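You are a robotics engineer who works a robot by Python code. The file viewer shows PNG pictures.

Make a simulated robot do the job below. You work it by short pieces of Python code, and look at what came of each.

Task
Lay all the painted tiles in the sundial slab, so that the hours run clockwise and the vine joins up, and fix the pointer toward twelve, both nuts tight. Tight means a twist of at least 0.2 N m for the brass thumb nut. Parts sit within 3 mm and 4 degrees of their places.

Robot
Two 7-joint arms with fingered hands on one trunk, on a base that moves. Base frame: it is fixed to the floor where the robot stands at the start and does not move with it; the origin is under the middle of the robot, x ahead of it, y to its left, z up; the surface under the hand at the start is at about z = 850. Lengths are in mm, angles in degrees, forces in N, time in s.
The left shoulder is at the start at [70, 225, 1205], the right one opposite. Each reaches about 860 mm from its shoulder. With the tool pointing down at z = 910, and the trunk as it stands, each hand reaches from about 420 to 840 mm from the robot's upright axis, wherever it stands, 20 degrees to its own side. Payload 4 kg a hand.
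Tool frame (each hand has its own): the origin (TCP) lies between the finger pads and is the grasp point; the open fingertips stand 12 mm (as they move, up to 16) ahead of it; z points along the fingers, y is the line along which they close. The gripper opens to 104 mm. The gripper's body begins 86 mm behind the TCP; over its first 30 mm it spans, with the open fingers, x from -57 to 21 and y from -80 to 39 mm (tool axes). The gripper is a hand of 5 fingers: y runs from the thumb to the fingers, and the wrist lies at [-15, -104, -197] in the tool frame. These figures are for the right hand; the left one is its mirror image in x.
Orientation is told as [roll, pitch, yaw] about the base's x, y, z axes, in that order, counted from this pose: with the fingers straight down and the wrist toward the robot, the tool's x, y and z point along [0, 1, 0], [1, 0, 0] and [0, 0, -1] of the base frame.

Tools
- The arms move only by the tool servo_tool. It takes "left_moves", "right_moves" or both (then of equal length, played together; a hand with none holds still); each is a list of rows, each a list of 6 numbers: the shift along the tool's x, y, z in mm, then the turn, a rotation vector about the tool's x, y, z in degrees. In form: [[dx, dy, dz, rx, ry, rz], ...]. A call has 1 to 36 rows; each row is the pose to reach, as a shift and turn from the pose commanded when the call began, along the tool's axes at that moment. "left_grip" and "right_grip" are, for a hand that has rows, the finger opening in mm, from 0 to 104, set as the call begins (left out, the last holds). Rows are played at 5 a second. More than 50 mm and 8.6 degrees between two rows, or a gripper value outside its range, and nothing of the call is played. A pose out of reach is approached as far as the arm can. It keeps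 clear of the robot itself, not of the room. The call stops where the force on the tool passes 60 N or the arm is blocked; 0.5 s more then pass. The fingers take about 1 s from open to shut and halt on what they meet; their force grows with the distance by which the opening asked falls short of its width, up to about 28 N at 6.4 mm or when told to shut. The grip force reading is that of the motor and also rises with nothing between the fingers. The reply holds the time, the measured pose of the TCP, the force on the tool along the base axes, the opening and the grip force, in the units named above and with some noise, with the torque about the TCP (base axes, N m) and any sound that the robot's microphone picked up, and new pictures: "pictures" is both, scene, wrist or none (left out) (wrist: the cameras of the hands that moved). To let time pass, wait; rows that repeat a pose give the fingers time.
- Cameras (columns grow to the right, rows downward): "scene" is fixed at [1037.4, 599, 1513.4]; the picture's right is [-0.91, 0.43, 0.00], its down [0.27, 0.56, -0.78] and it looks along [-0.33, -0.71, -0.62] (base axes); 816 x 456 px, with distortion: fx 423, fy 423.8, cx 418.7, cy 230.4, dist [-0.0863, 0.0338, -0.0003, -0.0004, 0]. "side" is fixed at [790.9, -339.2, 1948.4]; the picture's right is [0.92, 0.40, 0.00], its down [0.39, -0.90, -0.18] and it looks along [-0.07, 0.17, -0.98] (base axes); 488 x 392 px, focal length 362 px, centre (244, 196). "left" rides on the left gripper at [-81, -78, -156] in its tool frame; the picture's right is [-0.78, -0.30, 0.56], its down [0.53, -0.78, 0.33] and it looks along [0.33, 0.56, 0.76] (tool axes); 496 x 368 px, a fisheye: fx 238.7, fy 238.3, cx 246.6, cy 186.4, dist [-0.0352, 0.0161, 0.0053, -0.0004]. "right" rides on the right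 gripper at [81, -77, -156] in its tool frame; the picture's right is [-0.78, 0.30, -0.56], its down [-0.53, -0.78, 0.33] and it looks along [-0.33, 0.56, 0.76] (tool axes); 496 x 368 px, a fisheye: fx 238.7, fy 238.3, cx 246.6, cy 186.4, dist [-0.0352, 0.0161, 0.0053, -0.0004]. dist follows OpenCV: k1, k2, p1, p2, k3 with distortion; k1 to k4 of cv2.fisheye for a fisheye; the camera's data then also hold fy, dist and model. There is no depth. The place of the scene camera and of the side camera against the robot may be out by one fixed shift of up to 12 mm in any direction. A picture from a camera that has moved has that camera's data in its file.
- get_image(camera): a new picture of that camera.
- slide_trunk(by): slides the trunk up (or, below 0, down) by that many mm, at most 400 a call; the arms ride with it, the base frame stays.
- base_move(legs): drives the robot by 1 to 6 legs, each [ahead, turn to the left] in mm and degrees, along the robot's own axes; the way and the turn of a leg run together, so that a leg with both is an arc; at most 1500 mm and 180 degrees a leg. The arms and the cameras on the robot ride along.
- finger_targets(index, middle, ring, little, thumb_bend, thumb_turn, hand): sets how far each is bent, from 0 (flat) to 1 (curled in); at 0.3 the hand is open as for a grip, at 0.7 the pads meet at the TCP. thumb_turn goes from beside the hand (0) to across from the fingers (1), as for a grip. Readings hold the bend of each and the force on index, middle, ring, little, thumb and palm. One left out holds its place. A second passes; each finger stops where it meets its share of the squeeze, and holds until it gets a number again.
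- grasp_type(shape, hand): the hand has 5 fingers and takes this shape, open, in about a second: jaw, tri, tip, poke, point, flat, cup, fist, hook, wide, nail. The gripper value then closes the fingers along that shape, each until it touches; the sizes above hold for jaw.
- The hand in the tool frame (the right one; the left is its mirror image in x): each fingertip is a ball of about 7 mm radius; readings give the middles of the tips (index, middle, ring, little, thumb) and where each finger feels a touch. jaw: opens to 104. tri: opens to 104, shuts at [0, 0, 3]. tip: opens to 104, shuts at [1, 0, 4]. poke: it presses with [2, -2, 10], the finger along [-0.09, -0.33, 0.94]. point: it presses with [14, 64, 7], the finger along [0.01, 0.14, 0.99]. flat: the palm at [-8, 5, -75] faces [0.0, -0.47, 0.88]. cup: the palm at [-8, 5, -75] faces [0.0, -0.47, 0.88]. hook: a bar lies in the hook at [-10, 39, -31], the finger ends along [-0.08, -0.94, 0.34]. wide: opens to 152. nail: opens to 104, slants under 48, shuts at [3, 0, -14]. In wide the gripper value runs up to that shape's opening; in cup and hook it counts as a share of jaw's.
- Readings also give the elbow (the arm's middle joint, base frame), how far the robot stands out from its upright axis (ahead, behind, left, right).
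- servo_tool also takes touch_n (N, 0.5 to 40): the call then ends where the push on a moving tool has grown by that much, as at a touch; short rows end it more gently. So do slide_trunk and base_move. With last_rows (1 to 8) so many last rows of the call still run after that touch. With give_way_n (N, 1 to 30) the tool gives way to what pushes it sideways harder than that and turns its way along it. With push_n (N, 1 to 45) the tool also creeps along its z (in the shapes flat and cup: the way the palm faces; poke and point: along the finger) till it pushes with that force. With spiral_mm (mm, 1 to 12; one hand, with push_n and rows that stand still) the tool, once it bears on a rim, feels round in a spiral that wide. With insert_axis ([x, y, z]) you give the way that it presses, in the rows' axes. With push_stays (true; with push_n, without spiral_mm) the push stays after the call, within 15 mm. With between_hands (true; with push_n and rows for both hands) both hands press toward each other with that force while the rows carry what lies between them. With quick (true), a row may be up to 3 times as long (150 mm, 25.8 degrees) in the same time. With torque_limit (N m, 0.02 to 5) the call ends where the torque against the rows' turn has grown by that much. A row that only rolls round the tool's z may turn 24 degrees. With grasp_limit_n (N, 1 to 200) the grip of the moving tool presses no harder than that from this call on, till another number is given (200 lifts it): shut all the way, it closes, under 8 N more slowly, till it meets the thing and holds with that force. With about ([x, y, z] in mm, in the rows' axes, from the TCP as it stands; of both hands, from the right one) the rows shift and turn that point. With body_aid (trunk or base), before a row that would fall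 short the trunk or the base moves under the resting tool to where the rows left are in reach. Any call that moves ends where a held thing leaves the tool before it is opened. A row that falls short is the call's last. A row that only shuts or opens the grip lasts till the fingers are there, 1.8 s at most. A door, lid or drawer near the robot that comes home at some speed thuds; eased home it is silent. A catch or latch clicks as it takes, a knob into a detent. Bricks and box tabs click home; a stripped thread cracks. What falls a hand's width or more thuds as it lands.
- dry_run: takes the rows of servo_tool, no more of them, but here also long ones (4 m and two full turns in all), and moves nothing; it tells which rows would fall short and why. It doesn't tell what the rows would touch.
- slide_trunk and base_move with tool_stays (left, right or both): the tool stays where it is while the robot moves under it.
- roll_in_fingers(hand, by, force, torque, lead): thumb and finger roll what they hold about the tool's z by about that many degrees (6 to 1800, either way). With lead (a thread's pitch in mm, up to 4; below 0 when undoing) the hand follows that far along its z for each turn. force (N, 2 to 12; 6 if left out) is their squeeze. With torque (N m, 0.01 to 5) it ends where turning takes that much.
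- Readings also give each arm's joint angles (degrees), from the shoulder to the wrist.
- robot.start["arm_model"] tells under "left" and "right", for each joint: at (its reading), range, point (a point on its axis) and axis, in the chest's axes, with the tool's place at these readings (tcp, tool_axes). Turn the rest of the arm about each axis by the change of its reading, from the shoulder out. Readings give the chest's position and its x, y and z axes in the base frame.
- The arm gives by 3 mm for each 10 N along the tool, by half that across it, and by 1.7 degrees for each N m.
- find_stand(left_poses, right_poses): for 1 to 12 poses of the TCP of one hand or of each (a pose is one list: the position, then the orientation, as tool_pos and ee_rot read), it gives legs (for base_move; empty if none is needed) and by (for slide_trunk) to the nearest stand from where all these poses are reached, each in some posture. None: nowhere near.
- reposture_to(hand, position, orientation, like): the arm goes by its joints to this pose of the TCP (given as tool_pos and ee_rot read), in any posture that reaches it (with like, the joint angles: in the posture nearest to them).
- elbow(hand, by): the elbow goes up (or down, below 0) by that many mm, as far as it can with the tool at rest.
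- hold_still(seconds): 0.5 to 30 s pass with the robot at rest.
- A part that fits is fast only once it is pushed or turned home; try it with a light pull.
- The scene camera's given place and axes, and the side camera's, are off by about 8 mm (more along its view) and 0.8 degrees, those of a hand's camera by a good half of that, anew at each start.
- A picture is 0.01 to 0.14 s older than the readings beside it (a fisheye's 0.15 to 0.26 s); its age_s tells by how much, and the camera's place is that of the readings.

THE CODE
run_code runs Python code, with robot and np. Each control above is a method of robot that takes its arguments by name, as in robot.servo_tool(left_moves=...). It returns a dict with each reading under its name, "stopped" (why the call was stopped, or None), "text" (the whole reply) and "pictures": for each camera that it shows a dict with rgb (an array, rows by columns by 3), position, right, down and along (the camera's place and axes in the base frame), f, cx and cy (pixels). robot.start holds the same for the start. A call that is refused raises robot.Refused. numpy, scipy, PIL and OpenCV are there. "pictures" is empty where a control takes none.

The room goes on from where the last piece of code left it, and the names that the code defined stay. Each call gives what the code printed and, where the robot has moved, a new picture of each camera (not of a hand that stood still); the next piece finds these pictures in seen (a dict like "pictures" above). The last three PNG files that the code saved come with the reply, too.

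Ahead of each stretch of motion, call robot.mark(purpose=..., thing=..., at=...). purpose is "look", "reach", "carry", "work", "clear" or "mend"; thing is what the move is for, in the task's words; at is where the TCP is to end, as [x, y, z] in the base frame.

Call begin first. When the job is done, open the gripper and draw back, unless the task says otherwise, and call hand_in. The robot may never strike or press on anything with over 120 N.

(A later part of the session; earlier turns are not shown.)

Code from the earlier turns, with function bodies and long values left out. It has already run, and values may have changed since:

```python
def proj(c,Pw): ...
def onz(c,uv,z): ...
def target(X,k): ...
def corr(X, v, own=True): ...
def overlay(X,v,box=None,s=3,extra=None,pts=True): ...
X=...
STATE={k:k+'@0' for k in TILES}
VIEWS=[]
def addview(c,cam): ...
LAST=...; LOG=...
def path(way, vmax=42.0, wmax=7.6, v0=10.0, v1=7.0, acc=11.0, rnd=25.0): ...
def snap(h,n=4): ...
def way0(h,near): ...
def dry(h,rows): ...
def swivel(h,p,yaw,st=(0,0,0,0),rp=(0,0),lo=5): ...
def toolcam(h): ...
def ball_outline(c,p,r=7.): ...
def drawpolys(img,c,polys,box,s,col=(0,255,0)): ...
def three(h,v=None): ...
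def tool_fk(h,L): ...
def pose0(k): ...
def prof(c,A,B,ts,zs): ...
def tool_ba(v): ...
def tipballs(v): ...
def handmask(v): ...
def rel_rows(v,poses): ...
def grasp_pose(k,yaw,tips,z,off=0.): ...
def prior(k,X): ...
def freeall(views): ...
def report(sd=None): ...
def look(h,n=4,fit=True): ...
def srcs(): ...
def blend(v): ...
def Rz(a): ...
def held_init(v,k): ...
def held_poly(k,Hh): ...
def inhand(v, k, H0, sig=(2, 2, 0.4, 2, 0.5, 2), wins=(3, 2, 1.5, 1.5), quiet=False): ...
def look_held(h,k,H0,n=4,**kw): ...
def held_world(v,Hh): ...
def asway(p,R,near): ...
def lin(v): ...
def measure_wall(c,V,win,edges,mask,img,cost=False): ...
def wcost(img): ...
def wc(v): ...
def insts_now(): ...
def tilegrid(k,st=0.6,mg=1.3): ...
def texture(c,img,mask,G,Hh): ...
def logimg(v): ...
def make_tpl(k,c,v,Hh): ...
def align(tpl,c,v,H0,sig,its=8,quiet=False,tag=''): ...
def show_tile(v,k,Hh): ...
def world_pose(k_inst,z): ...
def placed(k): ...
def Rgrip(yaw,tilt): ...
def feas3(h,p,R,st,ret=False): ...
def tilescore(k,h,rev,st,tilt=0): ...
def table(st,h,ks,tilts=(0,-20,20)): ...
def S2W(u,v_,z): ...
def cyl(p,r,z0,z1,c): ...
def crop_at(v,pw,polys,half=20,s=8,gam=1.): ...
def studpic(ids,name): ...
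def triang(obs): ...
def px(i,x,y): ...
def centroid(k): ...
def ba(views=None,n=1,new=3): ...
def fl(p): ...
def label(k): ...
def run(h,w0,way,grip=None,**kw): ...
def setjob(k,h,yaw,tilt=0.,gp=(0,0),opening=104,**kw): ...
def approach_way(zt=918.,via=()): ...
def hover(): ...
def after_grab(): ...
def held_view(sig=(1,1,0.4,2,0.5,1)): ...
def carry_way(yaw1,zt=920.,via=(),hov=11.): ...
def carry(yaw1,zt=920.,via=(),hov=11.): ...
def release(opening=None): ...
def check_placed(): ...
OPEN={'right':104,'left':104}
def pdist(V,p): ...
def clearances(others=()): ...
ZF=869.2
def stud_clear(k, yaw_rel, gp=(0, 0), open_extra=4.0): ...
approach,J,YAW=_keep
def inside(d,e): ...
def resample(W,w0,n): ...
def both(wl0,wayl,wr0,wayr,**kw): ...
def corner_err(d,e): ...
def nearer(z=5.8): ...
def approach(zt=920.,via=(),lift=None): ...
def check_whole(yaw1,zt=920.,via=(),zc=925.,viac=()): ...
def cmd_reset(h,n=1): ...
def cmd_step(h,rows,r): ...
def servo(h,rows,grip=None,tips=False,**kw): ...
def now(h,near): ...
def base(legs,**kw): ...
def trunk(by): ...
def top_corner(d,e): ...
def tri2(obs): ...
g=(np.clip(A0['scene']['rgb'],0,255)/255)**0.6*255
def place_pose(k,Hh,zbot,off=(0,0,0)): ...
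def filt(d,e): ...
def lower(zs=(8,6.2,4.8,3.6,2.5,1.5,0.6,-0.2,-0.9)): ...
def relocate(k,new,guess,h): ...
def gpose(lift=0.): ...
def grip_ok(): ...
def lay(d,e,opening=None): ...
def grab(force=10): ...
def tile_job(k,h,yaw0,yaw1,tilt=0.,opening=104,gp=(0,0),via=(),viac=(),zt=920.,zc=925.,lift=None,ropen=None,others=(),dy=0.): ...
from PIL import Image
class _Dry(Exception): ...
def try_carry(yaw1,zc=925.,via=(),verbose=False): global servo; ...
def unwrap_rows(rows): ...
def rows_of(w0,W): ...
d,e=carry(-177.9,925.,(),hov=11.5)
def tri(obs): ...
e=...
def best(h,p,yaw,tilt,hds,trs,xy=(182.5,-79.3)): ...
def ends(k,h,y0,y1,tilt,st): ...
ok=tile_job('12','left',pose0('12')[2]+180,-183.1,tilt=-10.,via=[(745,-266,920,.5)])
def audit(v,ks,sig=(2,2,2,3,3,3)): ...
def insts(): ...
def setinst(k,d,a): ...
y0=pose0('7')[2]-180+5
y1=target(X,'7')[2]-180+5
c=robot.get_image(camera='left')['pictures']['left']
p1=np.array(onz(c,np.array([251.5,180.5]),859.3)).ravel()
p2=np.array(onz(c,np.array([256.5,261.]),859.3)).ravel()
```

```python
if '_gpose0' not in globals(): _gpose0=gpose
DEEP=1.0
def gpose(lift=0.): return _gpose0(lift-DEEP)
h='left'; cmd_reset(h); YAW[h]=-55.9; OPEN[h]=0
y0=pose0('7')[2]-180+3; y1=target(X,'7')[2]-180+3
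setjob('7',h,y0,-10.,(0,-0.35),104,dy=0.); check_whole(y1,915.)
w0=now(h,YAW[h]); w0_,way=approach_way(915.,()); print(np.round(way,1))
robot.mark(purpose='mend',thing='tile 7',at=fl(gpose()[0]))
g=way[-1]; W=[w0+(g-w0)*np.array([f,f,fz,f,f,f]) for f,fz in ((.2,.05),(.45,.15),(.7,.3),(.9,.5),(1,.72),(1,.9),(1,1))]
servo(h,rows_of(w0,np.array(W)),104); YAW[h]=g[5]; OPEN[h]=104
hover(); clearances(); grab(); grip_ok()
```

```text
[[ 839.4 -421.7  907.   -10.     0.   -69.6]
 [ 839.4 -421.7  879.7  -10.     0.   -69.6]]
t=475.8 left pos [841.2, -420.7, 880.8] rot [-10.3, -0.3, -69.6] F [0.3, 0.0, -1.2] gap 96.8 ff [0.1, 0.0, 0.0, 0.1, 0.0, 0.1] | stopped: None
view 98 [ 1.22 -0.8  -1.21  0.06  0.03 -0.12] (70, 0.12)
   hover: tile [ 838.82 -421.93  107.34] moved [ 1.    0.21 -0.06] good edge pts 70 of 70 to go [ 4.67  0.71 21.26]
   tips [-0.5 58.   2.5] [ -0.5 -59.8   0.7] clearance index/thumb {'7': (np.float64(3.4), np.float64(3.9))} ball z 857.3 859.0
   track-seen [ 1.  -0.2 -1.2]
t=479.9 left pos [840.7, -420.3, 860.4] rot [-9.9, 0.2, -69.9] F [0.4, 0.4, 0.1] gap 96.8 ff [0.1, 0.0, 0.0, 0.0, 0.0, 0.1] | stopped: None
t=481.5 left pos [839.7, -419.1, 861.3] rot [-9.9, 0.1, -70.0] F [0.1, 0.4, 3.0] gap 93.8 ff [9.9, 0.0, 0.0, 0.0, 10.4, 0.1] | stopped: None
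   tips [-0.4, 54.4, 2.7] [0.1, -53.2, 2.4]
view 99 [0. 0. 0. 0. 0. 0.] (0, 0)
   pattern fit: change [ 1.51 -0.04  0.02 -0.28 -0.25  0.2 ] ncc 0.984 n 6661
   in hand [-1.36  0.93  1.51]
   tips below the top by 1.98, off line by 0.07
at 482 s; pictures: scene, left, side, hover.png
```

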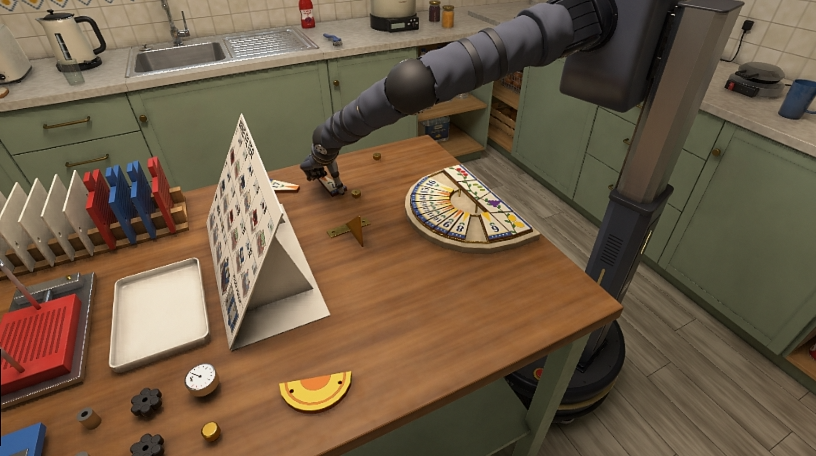

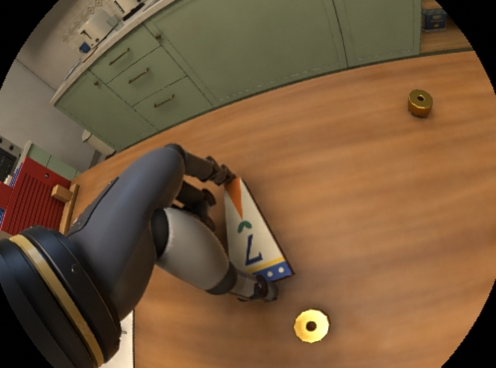

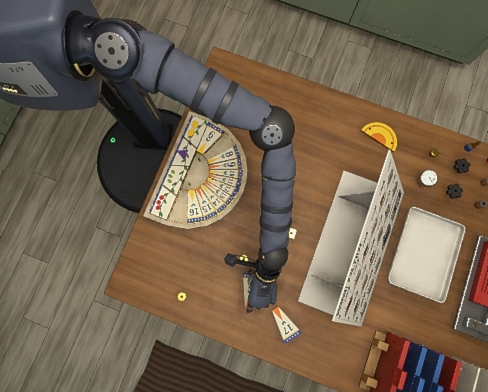

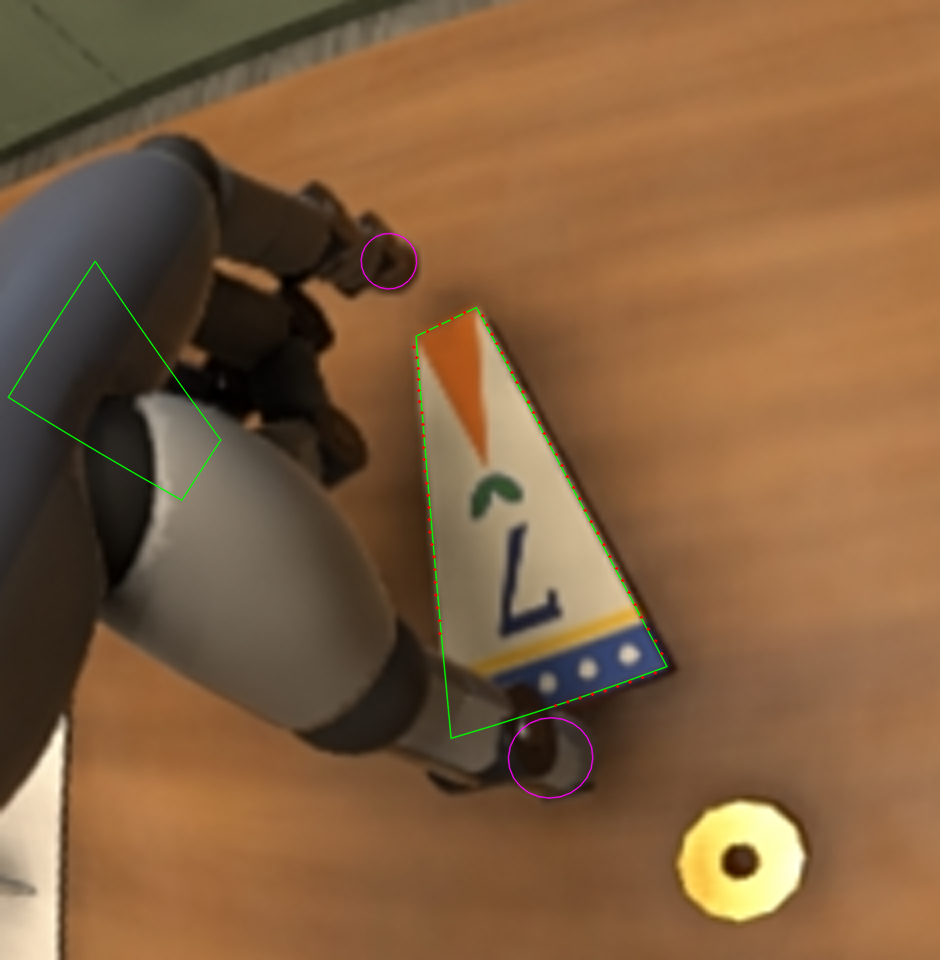

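```python
def carry2(yaw1,zc=925.,via=(),hov=11.5):
    h=J['h']; k=J['k']; w0,way=carry_way(yaw1,zc,via,hov)
    pre=[w0+[0,0,z,0,0,0] for z in (3,9,20)]
    W=pre+list(path([pre[-1]]+list(way),rnd=40))
    chunks=[W] if len(W)<=36 else [W[:len(W)//2],W[len(W)//2:]]
    idx=np.unique(np.linspace(0,len(W)-1,min(36,len(W))).round().astype(int))
    t=dry(h,rows_of(w0,np.array(W)[idx]))['text']
    if not t.startswith('every'): print('DRY:',t); raise RuntimeError('not in reach')
    robot.mark(purpose='carry',thing=label(k),at=fl(place_pose(k,J['H'],ZF)[0]))
    ws=w0
    for c in chunks:
        r=servo(h,rows_of(ws,np.array(c))); ws=c[-1]
        if r['stopped']: raise RuntimeError(r['stopped'])
    YAW[h]=way[-1][5]; print('   q',r[h+'_joint angles'],r[h+'_elbow'])
    return held_view()
d,e=carry2(y1); ok=lay(d,e,101); print(ok)
```

```text
t=487.2 left pos [729.5, -271.0, 922.7] rot [-9.9, 0.1, -89.2] F [0.5, -0.7, -0.2] gap 78.1 ff [0.0, 0.0, 0.1, 0.0, 0.1, 0.1] | stopped: stopped in row 12 (left hand): the held thing left the tool; the commanded pose is now the measured one
   (command track reset) [ 147.2 -205.8    0. ] [ 0.3 -0.2 27.1]
Traceback (most recent call last):
  File "code95", line 16, in <module>
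    d,e=carry2(y1); ok=lay(d,e,101); print(ok)
        ~~~~~~^^^^
  File "code95", line 13, in carry2
    if r['stopped']: raise RuntimeError(r['stopped'])
                     ^^^^^^^^^^^^^^^^^^^^^^^^^^^^^^^^
RuntimeError: stopped in row 12 (left hand): the held thing left the tool; the commanded pose is now the measured one
at 487 s; pictures: scene, left, side
```

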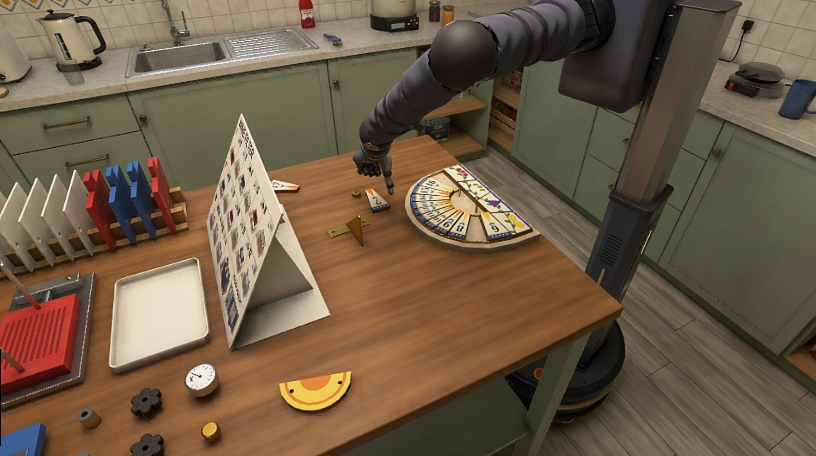

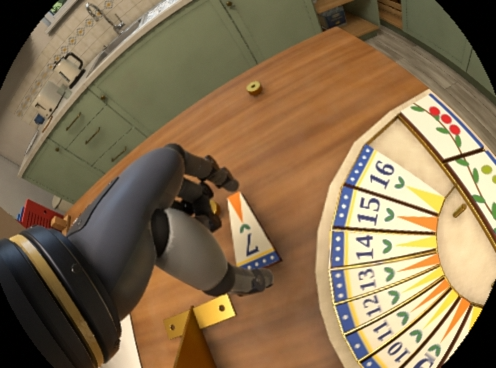

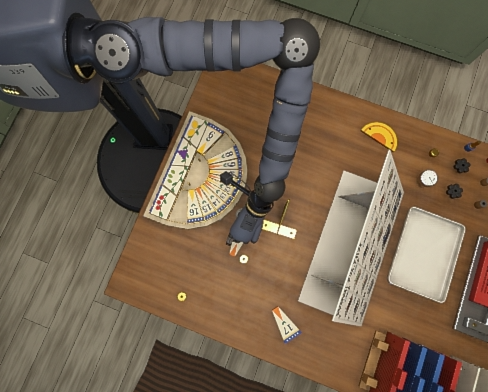

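```python
t=LOG[-1]['text']; print([l for l in t.split('\n') if any(w in l.lower() for w in ('sound','thud','micro','click'))]); print(LOG[-1]['left_joint angles'],LOG[-1]['left_elbow'],LOG[-1]['left_fingertips'])
print(t[-700:])
robot.hold_still(seconds=3.0)
c=robot.get_image(camera='left')['pictures']['left']
Image.fromarray(c['rgb']).resize((1488,1104),Image.LANCZOS).save('/tmp/l.png')
vs_=[VIEWS[i] for i in (84,89,96,99)]
ims=[np.array(Image.fromarray(np.clip(v['rgb'],0,255).astype(np.uint8)[150:310,190:310]).resize((480,640),Image.LANCZOS)) for v in vs_]
Image.fromarray(np.hstack(ims)).save('/tmp/grips.png')
```

```text
[]
[56.8, 98.5, -98.6, 105.8, 129.0, -18.0, -46.5] [718.2, 62.8, 1322.3] [[0.4, 49.1, 4.5], [9.5, -3.7, -47.0], [24.6, -6.8, -55.6], [35.7, -8.0, -63.0], [0.7, -41.6, 2.5]]
ht_finger forces: [0.0, 0.0, 0.0, 0.1, 0.0, 0.1]
right_fingertips: [[0.3, 57.8, 1.5], [-9.2, -3.9, -47.8], [-24.7, -7.0, -54.2], [-36.2, -8.1, -62.1], [0.0, -59.4, 1.0]]
right_joint angles: [51.8, 100.6, -52.9, 123.0, 87.9, -49.5, 12.5]
right_elbow: [-326.8, -301.8, 1348.0]
left joints allow a turn about the tool's z of: [160.0, 0.0]
trunk travel left (down, up): [-804.0, 136.0]
robot x, y, heading: [182.2, -79.6, -70.5]
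stands out: [497.0, 270.0, 617.0, 620.0]
chest position: [183.1, -84.4, 1310.1]
chest axes: [[0.3322, -0.9432, -0.0024], [0.9432, 0.3322, -0.0005], [0.0013, -0.0021, 1.0]]
stopped in row 12 (left hand): the held thing left the tool; the commanded pose is now the measured one
at 493 s; pictures: scene, left, side, l.png, grips.png
```

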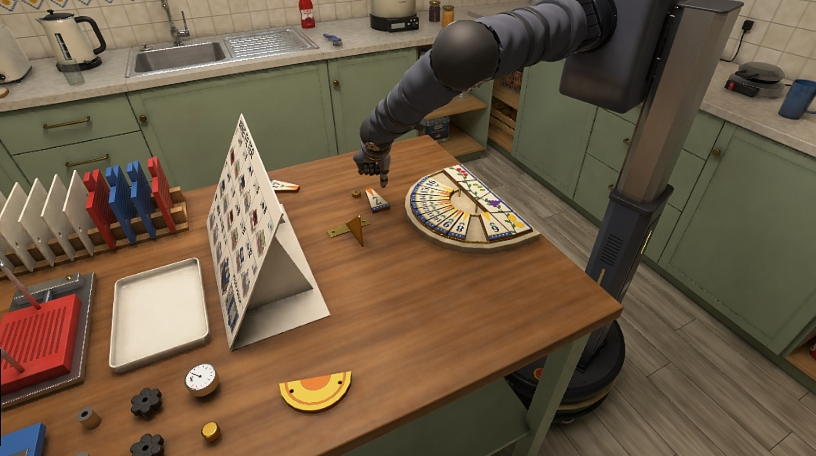

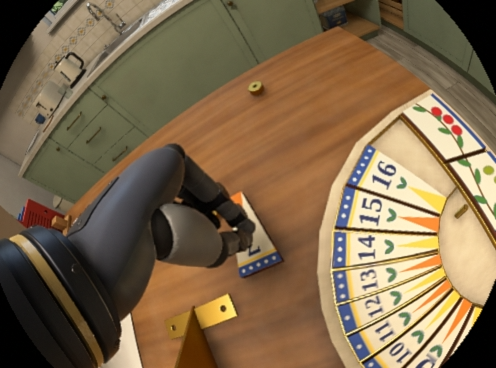

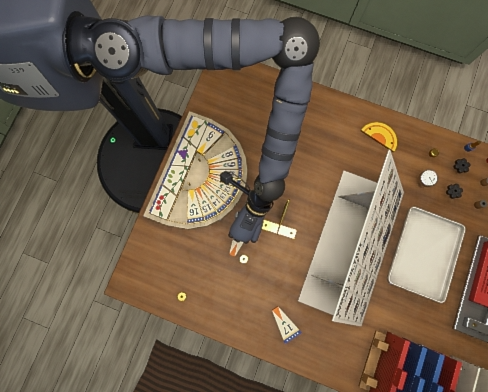

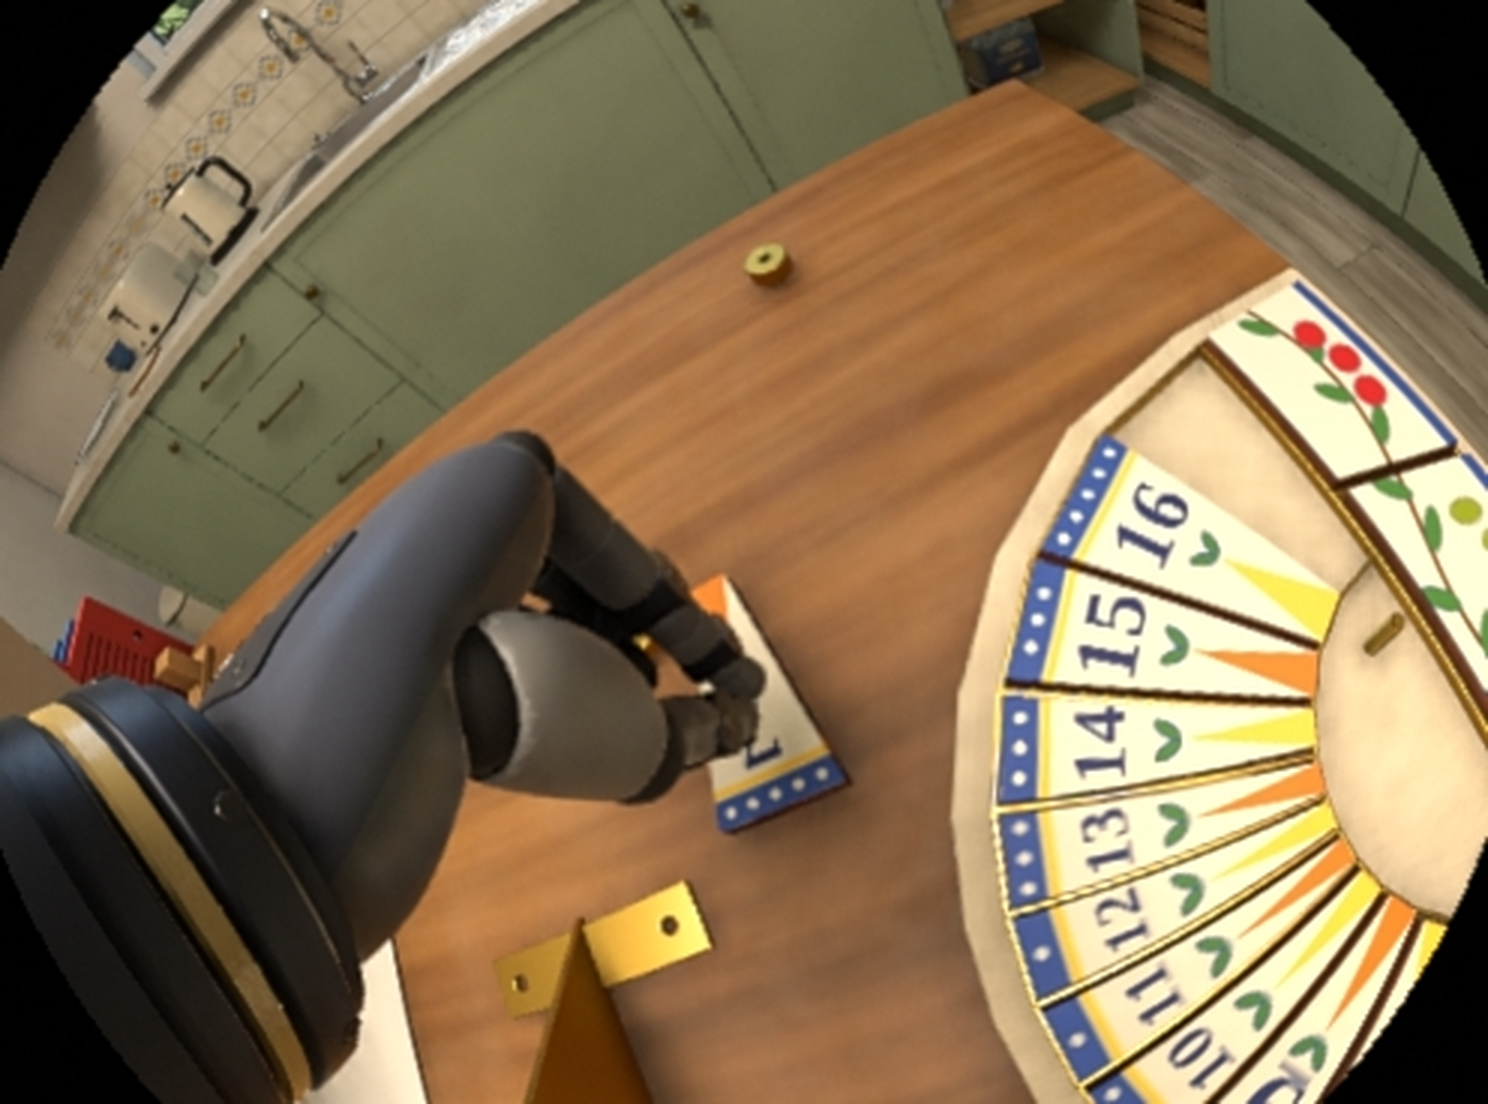

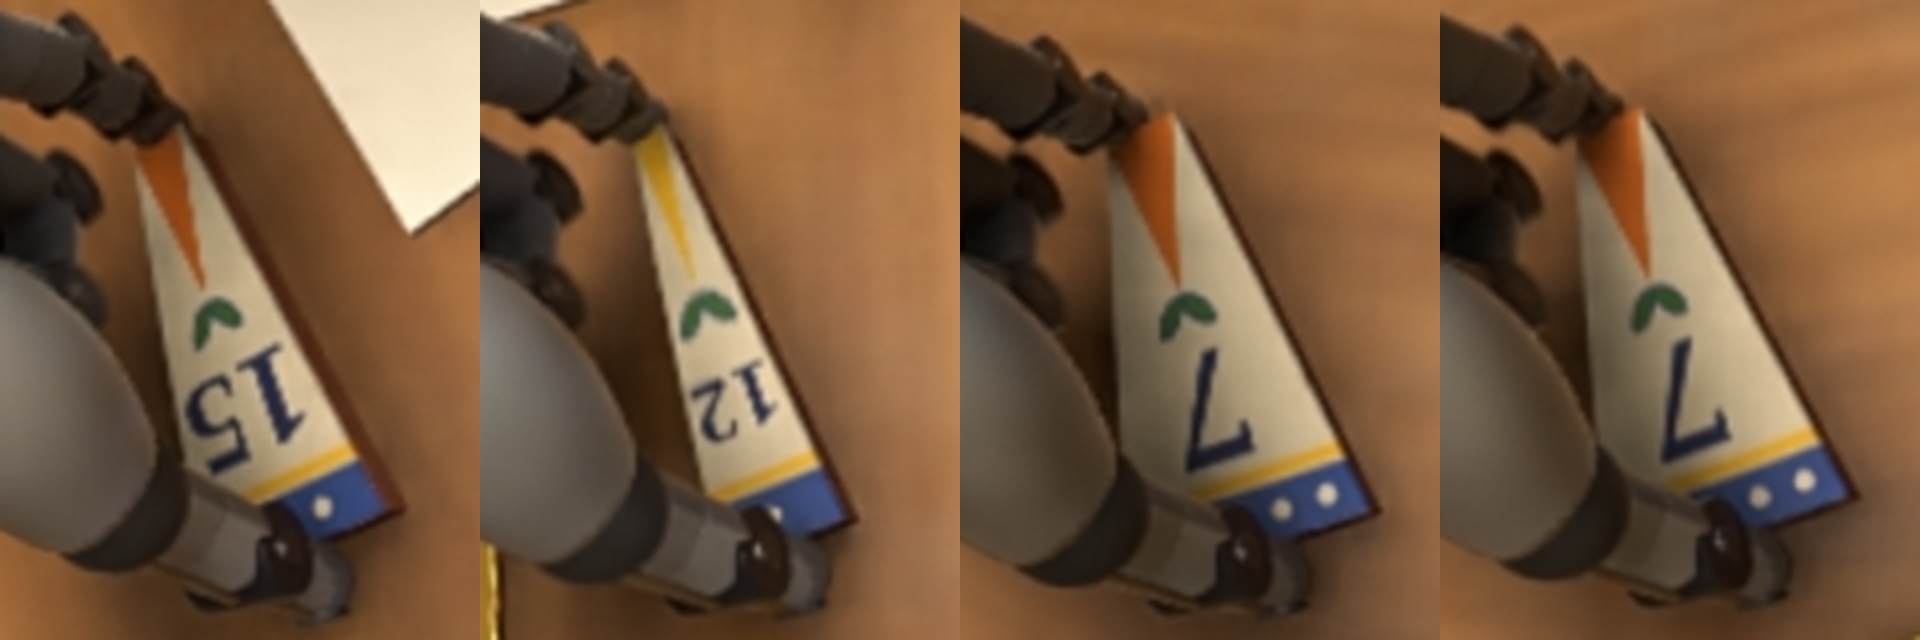

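```python
STATE['7']='7@0b'
cl=robot.get_image(camera='left')['pictures']['left']
P=lambda u,v:np.array(onz(cl,np.array([u/3-.33,v/3-.33]),859.3)).ravel()[:2]
wa,wb,nb=P(718,826),P(846,778),P(724,576)
n=(wb-wa)/np.linalg.norm(wb-wa); ax=np.array([-n[1],n[0]]); ax*=np.sign(ax@((wa+wb)/2-nb)); g=np.r_[(wa+wb)/2-48.1*ax,np.degrees(np.arctan2(ax[1],ax[0]))]; print(g,np.linalg.norm(wb-wa))
res=relocate('7','0c',g,'left'); print(pose0('7'),STATE['7'])
Image.fromarray(overlay(X,VIEWS[-1],box=(190,160,340,320),s=6)).save('/tmp/ov.png')
# nuts from the earlier hand views
def cen(v,uv,half=22):
    return uv
NUTOBS=[(corr(X,VIEWS[98]),np.array([741/6+190-.4,860/6+150-.4]))]
for i in (88,97,98,99): print(i,np.round(proj(corr(X,VIEWS[i]),np.array([[788,-342,861.]])),1))
st=(182.2,-79.6,-70.5,100)
a=pose0('7'); b=target(X,'7')
for t in (10,0,-10,-20):
    print(t,[ (np.round(feas3('left',(*(a[:2]+(b[:2]-a[:2])*f),z),Rgrip(a[2]-180+(b[2]-a[2])*f,t),st))) for f,z in ((0,860),(0,905),(.25,905),(.5,905),(.75,905),(1,905),(1,880))])
print(feas3('left',(a[0],a[1],860),Rgrip(a[2]-180,0),st,ret=True))
```

```text
[ 748.33034284 -304.2304809    87.91114541] 49.90593085926465
view 100 [-1.5   1.23  0.09  0.1   0.3  -0.1 ] (779, 0.22)
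[ 749.02500379 -298.74446274   90.79259993]
[ 749.02500379 -298.74446274   90.79259993] 7@0c
88 [[315.9 339.2]]
97 [[279.4 298.6]]
98 [[312.3 326.4]]
99 [[308.8 327.1]]
10 [np.float64(38.0), np.float64(32.0), np.float64(24.0), np.float64(18.0), np.float64(14.0), np.float64(13.0), np.float64(16.0)]
0 [np.float64(44.0), np.float64(38.0), np.float64(30.0), np.float64(23.0), np.float64(19.0), np.float64(16.0), np.float64(19.0)]
-10 [np.float64(49.0), np.float64(45.0), np.float64(37.0), np.float64(28.0), np.float64(23.0), np.float64(14.0), np.float64(18.0)]
-20 [np.float64(50.0), np.float64(48.0), np.float64(36.0), np.float64(30.0), np.float64(20.0), np.float64(15.0), np.float64(18.0)]
(np.float64(44.03462433655781), array([-15.73431084,  30.71360209,  27.98686489,  99.96537566,  57.36183761, -68.31746438, -39.7916832 ]))
at 495 s; pictures: ov.png
```

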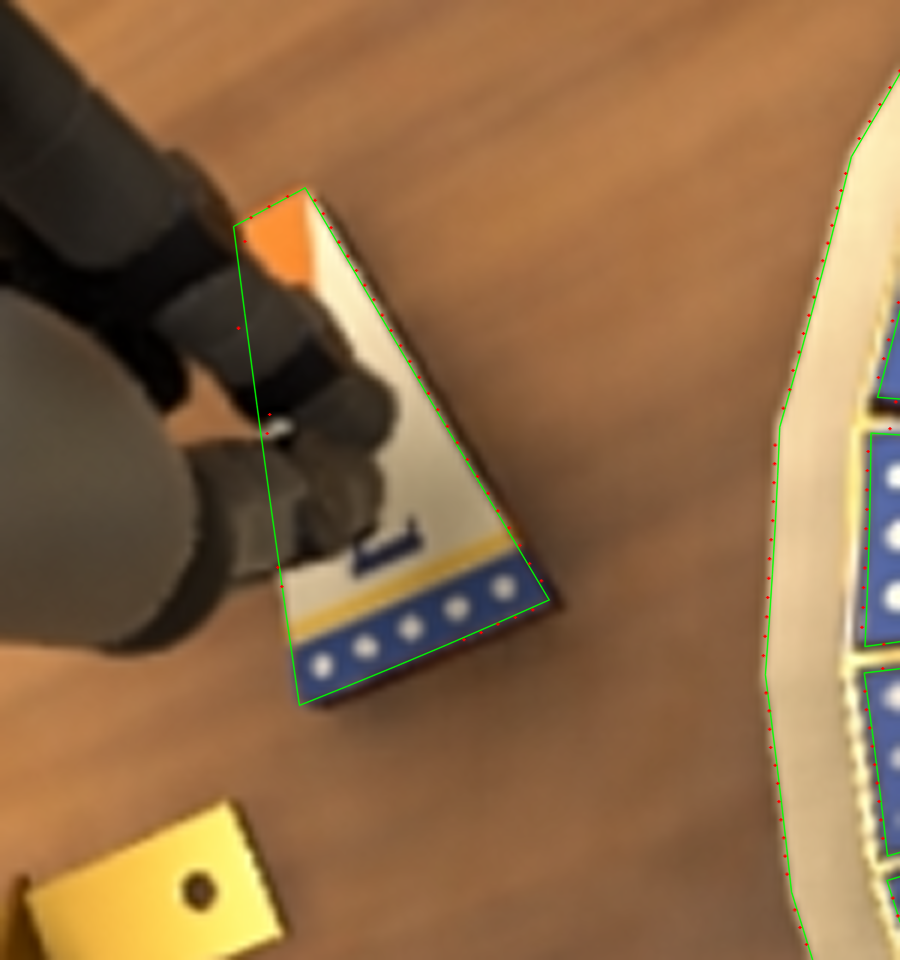

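```python
h='left'; cmd_reset(h); YAW[h]=-89.2; OPEN[h]=0
y0=pose0('7')[2]-180; y1=target(X,'7')[2]-180
setjob('7',h,y0,0.,(0,0),104,dy=0.); check_whole(y1,915.,(),906.)
w0=now(h,YAW[h]); w0_,way=approach_way(915.,()); print(np.round(way,1))
robot.mark(purpose='mend',thing='tile 7',at=fl(gpose()[0]))
g=way[-1]; W=[w0+(g-w0)*np.array([f,f,fz,f,f,f]) for f,fz in ((.2,.05),(.45,.15),(.7,.3),(.9,.5),(1,.72),(1,.9),(1,1))]
servo(h,rows_of(w0,np.array(W)),104); YAW[h]=g[5]; OPEN[h]=104
hover(); clearances(); grab(14); grip_ok()
def inhand(tag=''):
    h=J['h']; v=snap(h,2); v['cam']=h
    v['mask']=J['vg'].get('mask')
    return v
w0=now(h,YAW[h]); r=servo(h,rows_of(w0,np.array([w0+[0,0,z,0,0,0] for z in (3,7)])))
print(r['left_fingertips'][0],r['left_fingertips'][4],J['Hg'][0])
for i in range(2):
    v=addview(snap(h,2),h) if False else None
    held_view(); print('   H',J['H'][0].round(2),LAST[h+'_finger forces'] if isinstance(LAST,dict) and h+'_finger forces' in LAST else '')
```

```text
[[ 749.7 -298.8  907.     0.     0.   -89.2]
 [ 749.7 -298.8  879.8    0.     0.   -89.2]]
t=499.4 left pos [750.3, -298.5, 882.3] rot [0.1, -0.4, -89.2] F [0.6, 0.2, -0.5] gap 104.0 ff [0.0, 0.0, 0.1, 0.1, 0.0, 0.0] | stopped: None
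view 101 [ 0.06  0.46  0.5   0.07  0.05 -0.05] (681, 0.2)
   hover: tile [ 749.14 -298.92   90.78] moved [ 0.12 -0.18 -0.01] good edge pts 73 of 73 to go [ 0.1   0.51 21.65]
   tips [-0.2 59.1  2.1] [  0.9 -59.5   2.2] clearance index/thumb {'7': (np.float64(4.6), np.float64(3.7))} ball z 857.7 857.6
   track-seen [ 0.4 -0.3 -0.4]
t=503.5 left pos [751.0, -300.2, 860.3] rot [0.0, 0.2, -89.2] F [0.2, 0.5, 0.3] gap 104.0 ff [0.0, 0.1, 0.0, 0.0, 0.1, 0.1] | stopped: None
t=505.1 left pos [751.1, -299.0, 861.3] rot [0.0, 0.2, -89.2] F [-0.5, 0.2, 1.7] gap 91.8 ff [14.2, 0.0, 0.0, 0.0, 13.9, 0.1] | stopped: None
   tips [-0.6, 52.8, 4.1] [0.2, -54.8, 3.3]
view 102 [ 0.47 -0.42 -0.14  0.01 -0.14  0.02] (575, 0.21)
   pattern fit: change [-0.18 -0.22 -0.21  0.46  0.24  0.12] ncc 0.975 n 6634
   in hand [-0.79 -0.44  2.08]
   tips below the top by 1.33, off line by -0.10
t=508.5 left pos [751.8, -300.1, 869.2] rot [0.0, 0.2, -89.2] F [0.0, 1.1, -0.5] gap 92.2 ff [14.2, 0.0, 0.0, 0.1, 14.0, 0.0] | stopped: None
[-0.6, 52.8, 4.1] [0.2, -54.8, 3.3] [-0.79229213 -0.43577938  2.07609197]
   pattern fit: change [ 0.15 -0.09 -0.14 -0.06 -0.41 -0.15] ncc 0.978 n 6627
view 103 [ 1.13  1.04  0.47  0.1  -0.07  0.06] (585, 0.18)
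   tile 7 vs cell: along -122.45 across -260.79 height -14.24 yaw 29.56 tilt -0.3 0.4
   H [-0.7  -0.58  2.22] 
   pattern fit: change [ 0.16 -0.08 -0.14 -0.01 -0.38 -0.16] ncc 0.978 n 6627
view 104 [ 1.13  0.95  0.62  0.09 -0.04  0.06] (588, 0.18)
   tile 7 vs cell: along -122.56 across -260.77 height -14.37 yaw 29.54 tilt -0.3 0.5
   H [-0.71 -0.6   2.22]
at 512 s; pictures: scene, left, side, hover.png, held.png
```

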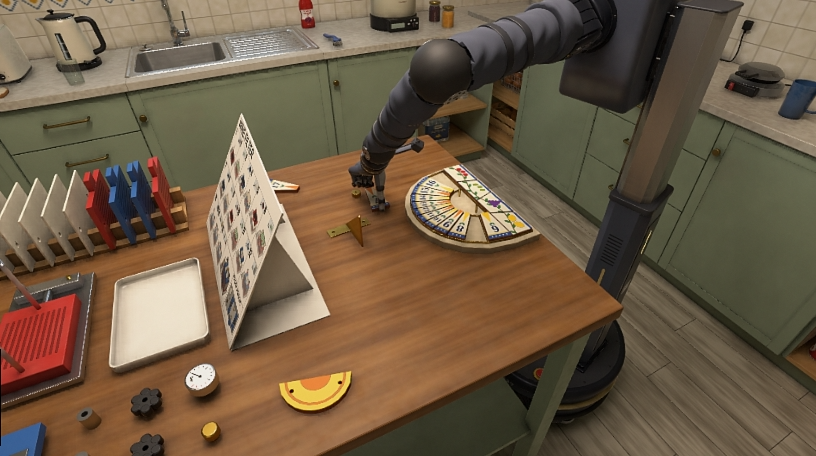

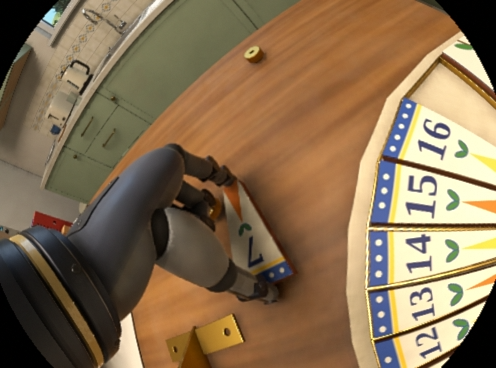

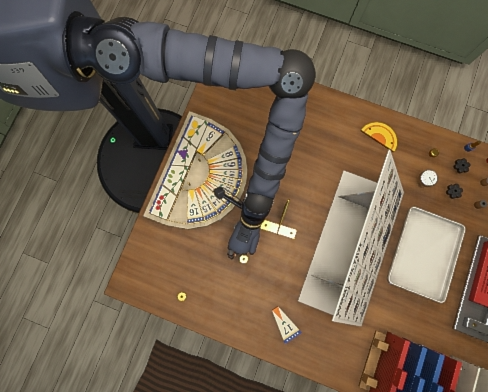

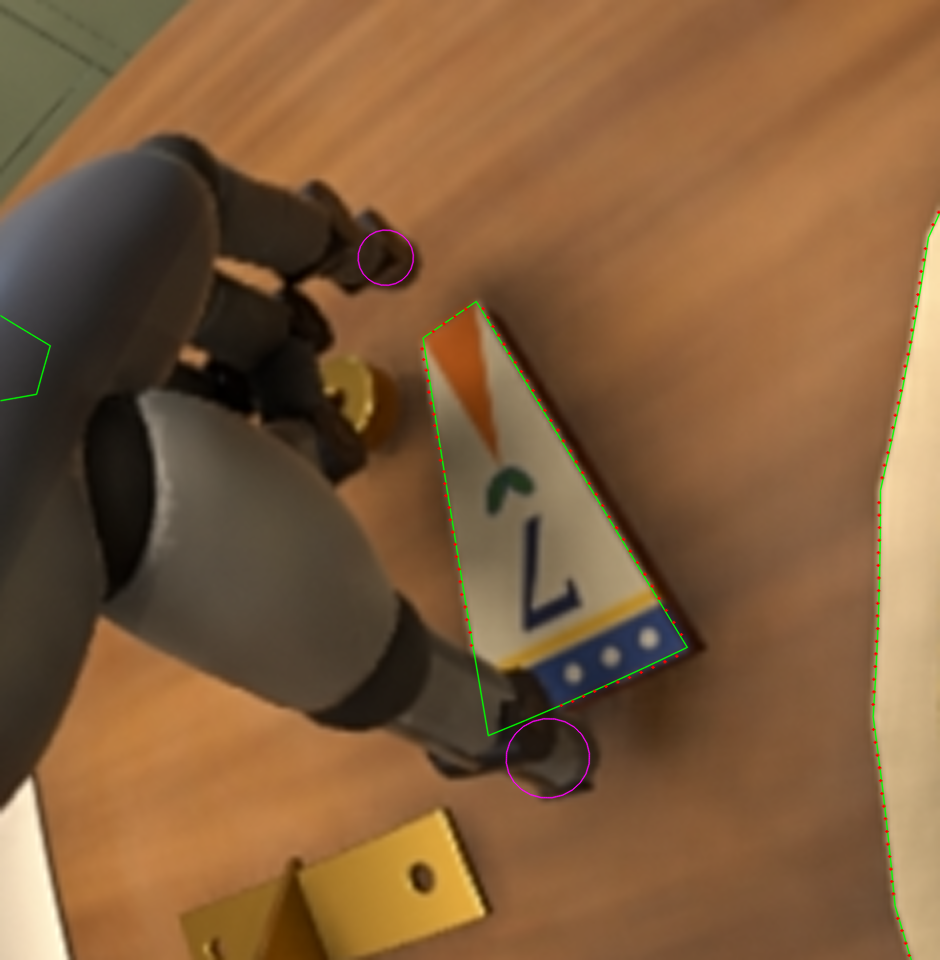

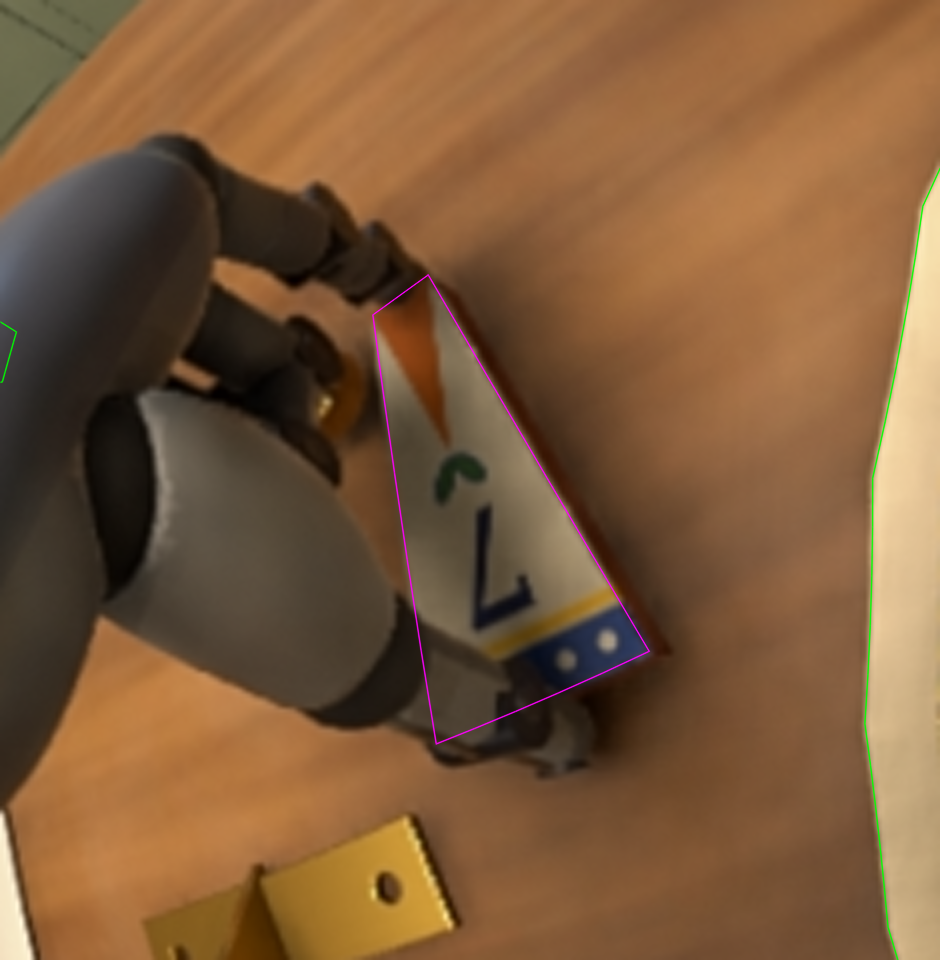

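```python
def dense(W,step=22.,ang=4.):
    W=[np.array(w,float) for w in W]; P=np.array(W); d=np.maximum(np.linalg.norm(np.diff(P[:,:3],axis=0),axis=1)/step,np.abs(np.diff(P[:,3:],axis=0)).max(1)/ang)
    s=np.r_[0,np.cumsum(d)]; n=int(np.ceil(s[-1]))+3; u=np.linspace(0,1,n+1)[1:]
    a=2.5/n; f=np.where(u<a,u*u/(2*a),np.where(u>1-a,1-a-(1-u)**2/(2*a),u-a/2))/(1-a)
    return np.array([np.interp(f*s[-1],s,P[:,i]) for i in range(6)]).T
def carry3(yaw1,zc=906.,via=(),hov=13.,step=24.,ang=6.):
    h=J['h']; k=J['k']; w0,way=carry_way(yaw1,zc,via,hov)
    way=[np.array(w) for w in way]; way[-2][2]=max(zc,way[-1][2]+8)
    W=dense([w0]+list(path([w0]+way,rnd=20)),step,ang); print(len(W),np.round(way,1))
    idx=np.unique(np.linspace(0,len(W)-1,min(36,len(W))).round().astype(int))
    t=dry(h,rows_of(w0,W[idx]))['text']
    if not t.startswith('every'): print('DRY:',t); raise RuntimeError('not in reach')
    robot.mark(purpose='carry',thing=label(k),at=fl(place_pose(k,J['H'],ZF)[0]))
    ws=w0
    for c in ([W] if len(W)<=36 else [W[:len(W)//2],W[len(W)//2:]]):
        r=servo(h,rows_of(ws,c)); ws=c[-1]
        if r['stopped']: raise RuntimeError(r['stopped'])
    YAW[h]=way[-1][5]; print('   q',r[h+'_joint angles'],r[h+'_elbow'])
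    return held_view()
print(LOG[-1]['left_joint angles'])
d,e=carry3(y1); print(J['H'][0])
```

```text
[45.7, 88.6, -92.2, 100.1, 87.6, -8.0, -11.1]
17 [[ 750.8 -299.7  906.    -0.1    0.2  -89.2]
 [ 580.8  -66.2  906.     0.5   -0.1 -118.8]
 [ 580.8  -66.2  894.4    0.5   -0.1 -118.8]]
t=517.6 left pos [581.1, -66.0, 893.6] rot [0.7, -0.3, -118.9] F [-0.2, -0.3, -0.4] gap 92.3 ff [14.4, 0.0, 0.0, 0.1, 14.2, 0.0] | stopped: None
   q [79.1, 131.3, -139.7, 125.9, 119.6, -24.7, -98.1] [589.8, 207.8, 1331.8]
   pattern fit: change [ 0.3  -0.16 -0.16 -0.49 -0.81 -0.22] ncc 0.970 n 6619
view 105 [-0.57 -0.65 -0.69 -0.02  0.09  0.17] (525, 0.3)
   tile 7 vs cell: along 0.33 across 0.43 height 13.23 yaw -0.16 tilt -0.2 -0.6
[-0.6300062  -0.73103943  2.23880504]
at 518 s; pictures: scene, left, side, held.png
```

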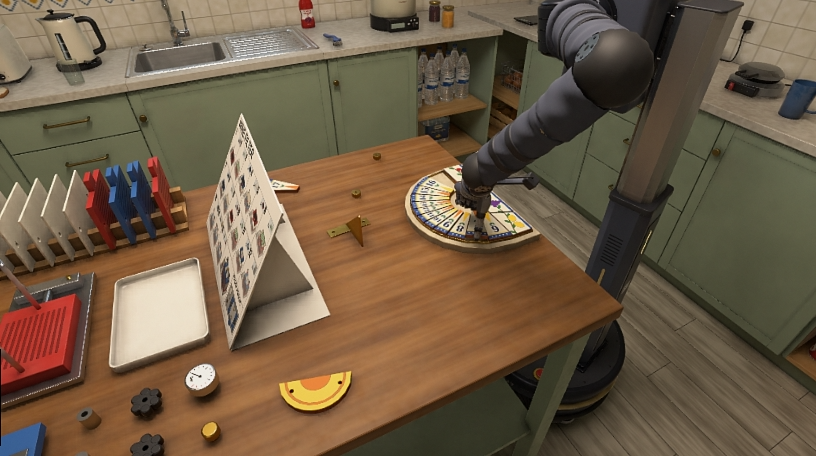

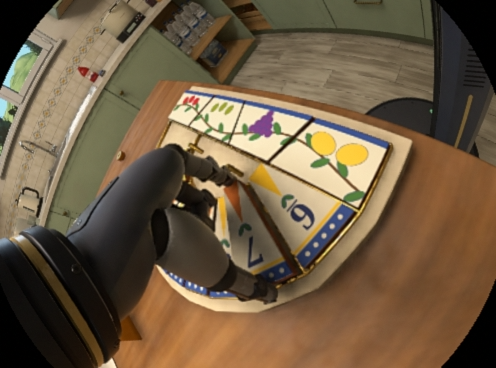

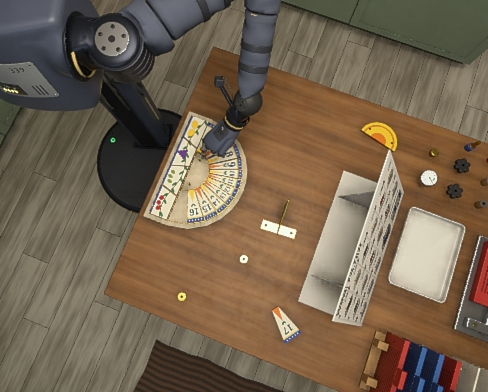

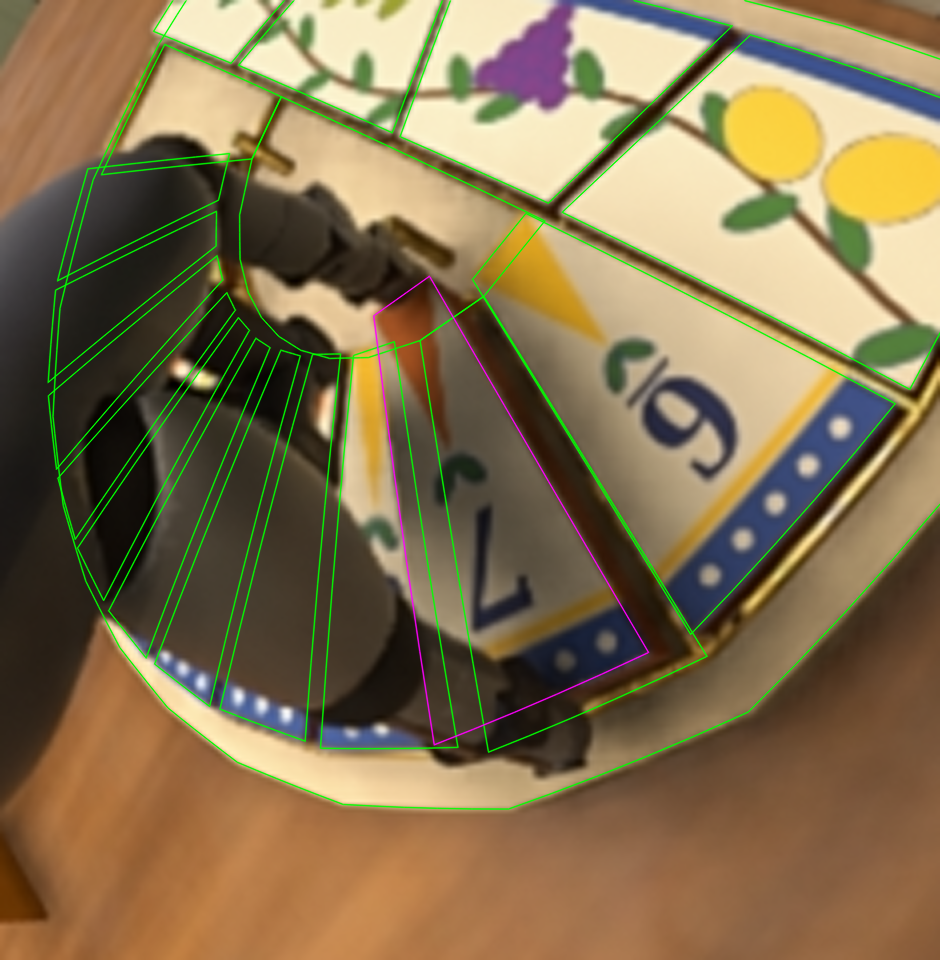

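```python
print(dry('left',[[0,0,14,0,0,0]])['text'][:100])
ok=lay(d,e,101); print(ok)
```

```text
every row is in reach
left fingertips at the last pose, as now bent (base frame): [[556.0, -111.0, 8
t=522.8 left pos [581.7, -65.4, 882.6] rot [0.1, -0.3, -118.8] F [0.3, 0.8, 0.9] gap 91.8 ff [14.4, 0.1, 0.0, 0.0, 14.0, 0.0] | stopped: stopped in row 9 (left hand): the force on the tool changed by as much as was asked; the commanded pose now lies on the row's line, as far along as the tool got
   pattern fit: change [-0.14 -0.28 -0.15 -0.05 -0.26  0.02] ncc 0.962 n 6627
view 106 [-0.67 -0.59 -0.16 -0.02 -0.01  0.08] (519, 0.32)
   tile 7 vs cell: along 0.18 across -0.36 height 1.87 yaw 0.11 tilt 0.4 0.3
   worst corner 0.41 highest 2.24
t=528.9 left pos [581.8, -65.4, 882.3] rot [0.1, -0.3, -118.8] F [0.3, -0.7, -0.4] gap 91.4 ff [0.0, 0.0, 0.0, 0.0, 0.1, 0.0] | stopped: None
view 107 [-0.88 -0.69 -0.14 -0.01 -0.01  0.06] (513, 0.29)
   pattern fit: change [ 0.93 -0.13  1.43  1.02 -0.46  0.19] ncc 0.971 n 6894
   tile 7 vs cell: along 0.93 across -0.13 height 1.43 yaw 0.19 tilt -0.5 1.0
True
at 530 s; pictures: scene, left, side, held.png, placed.png
```

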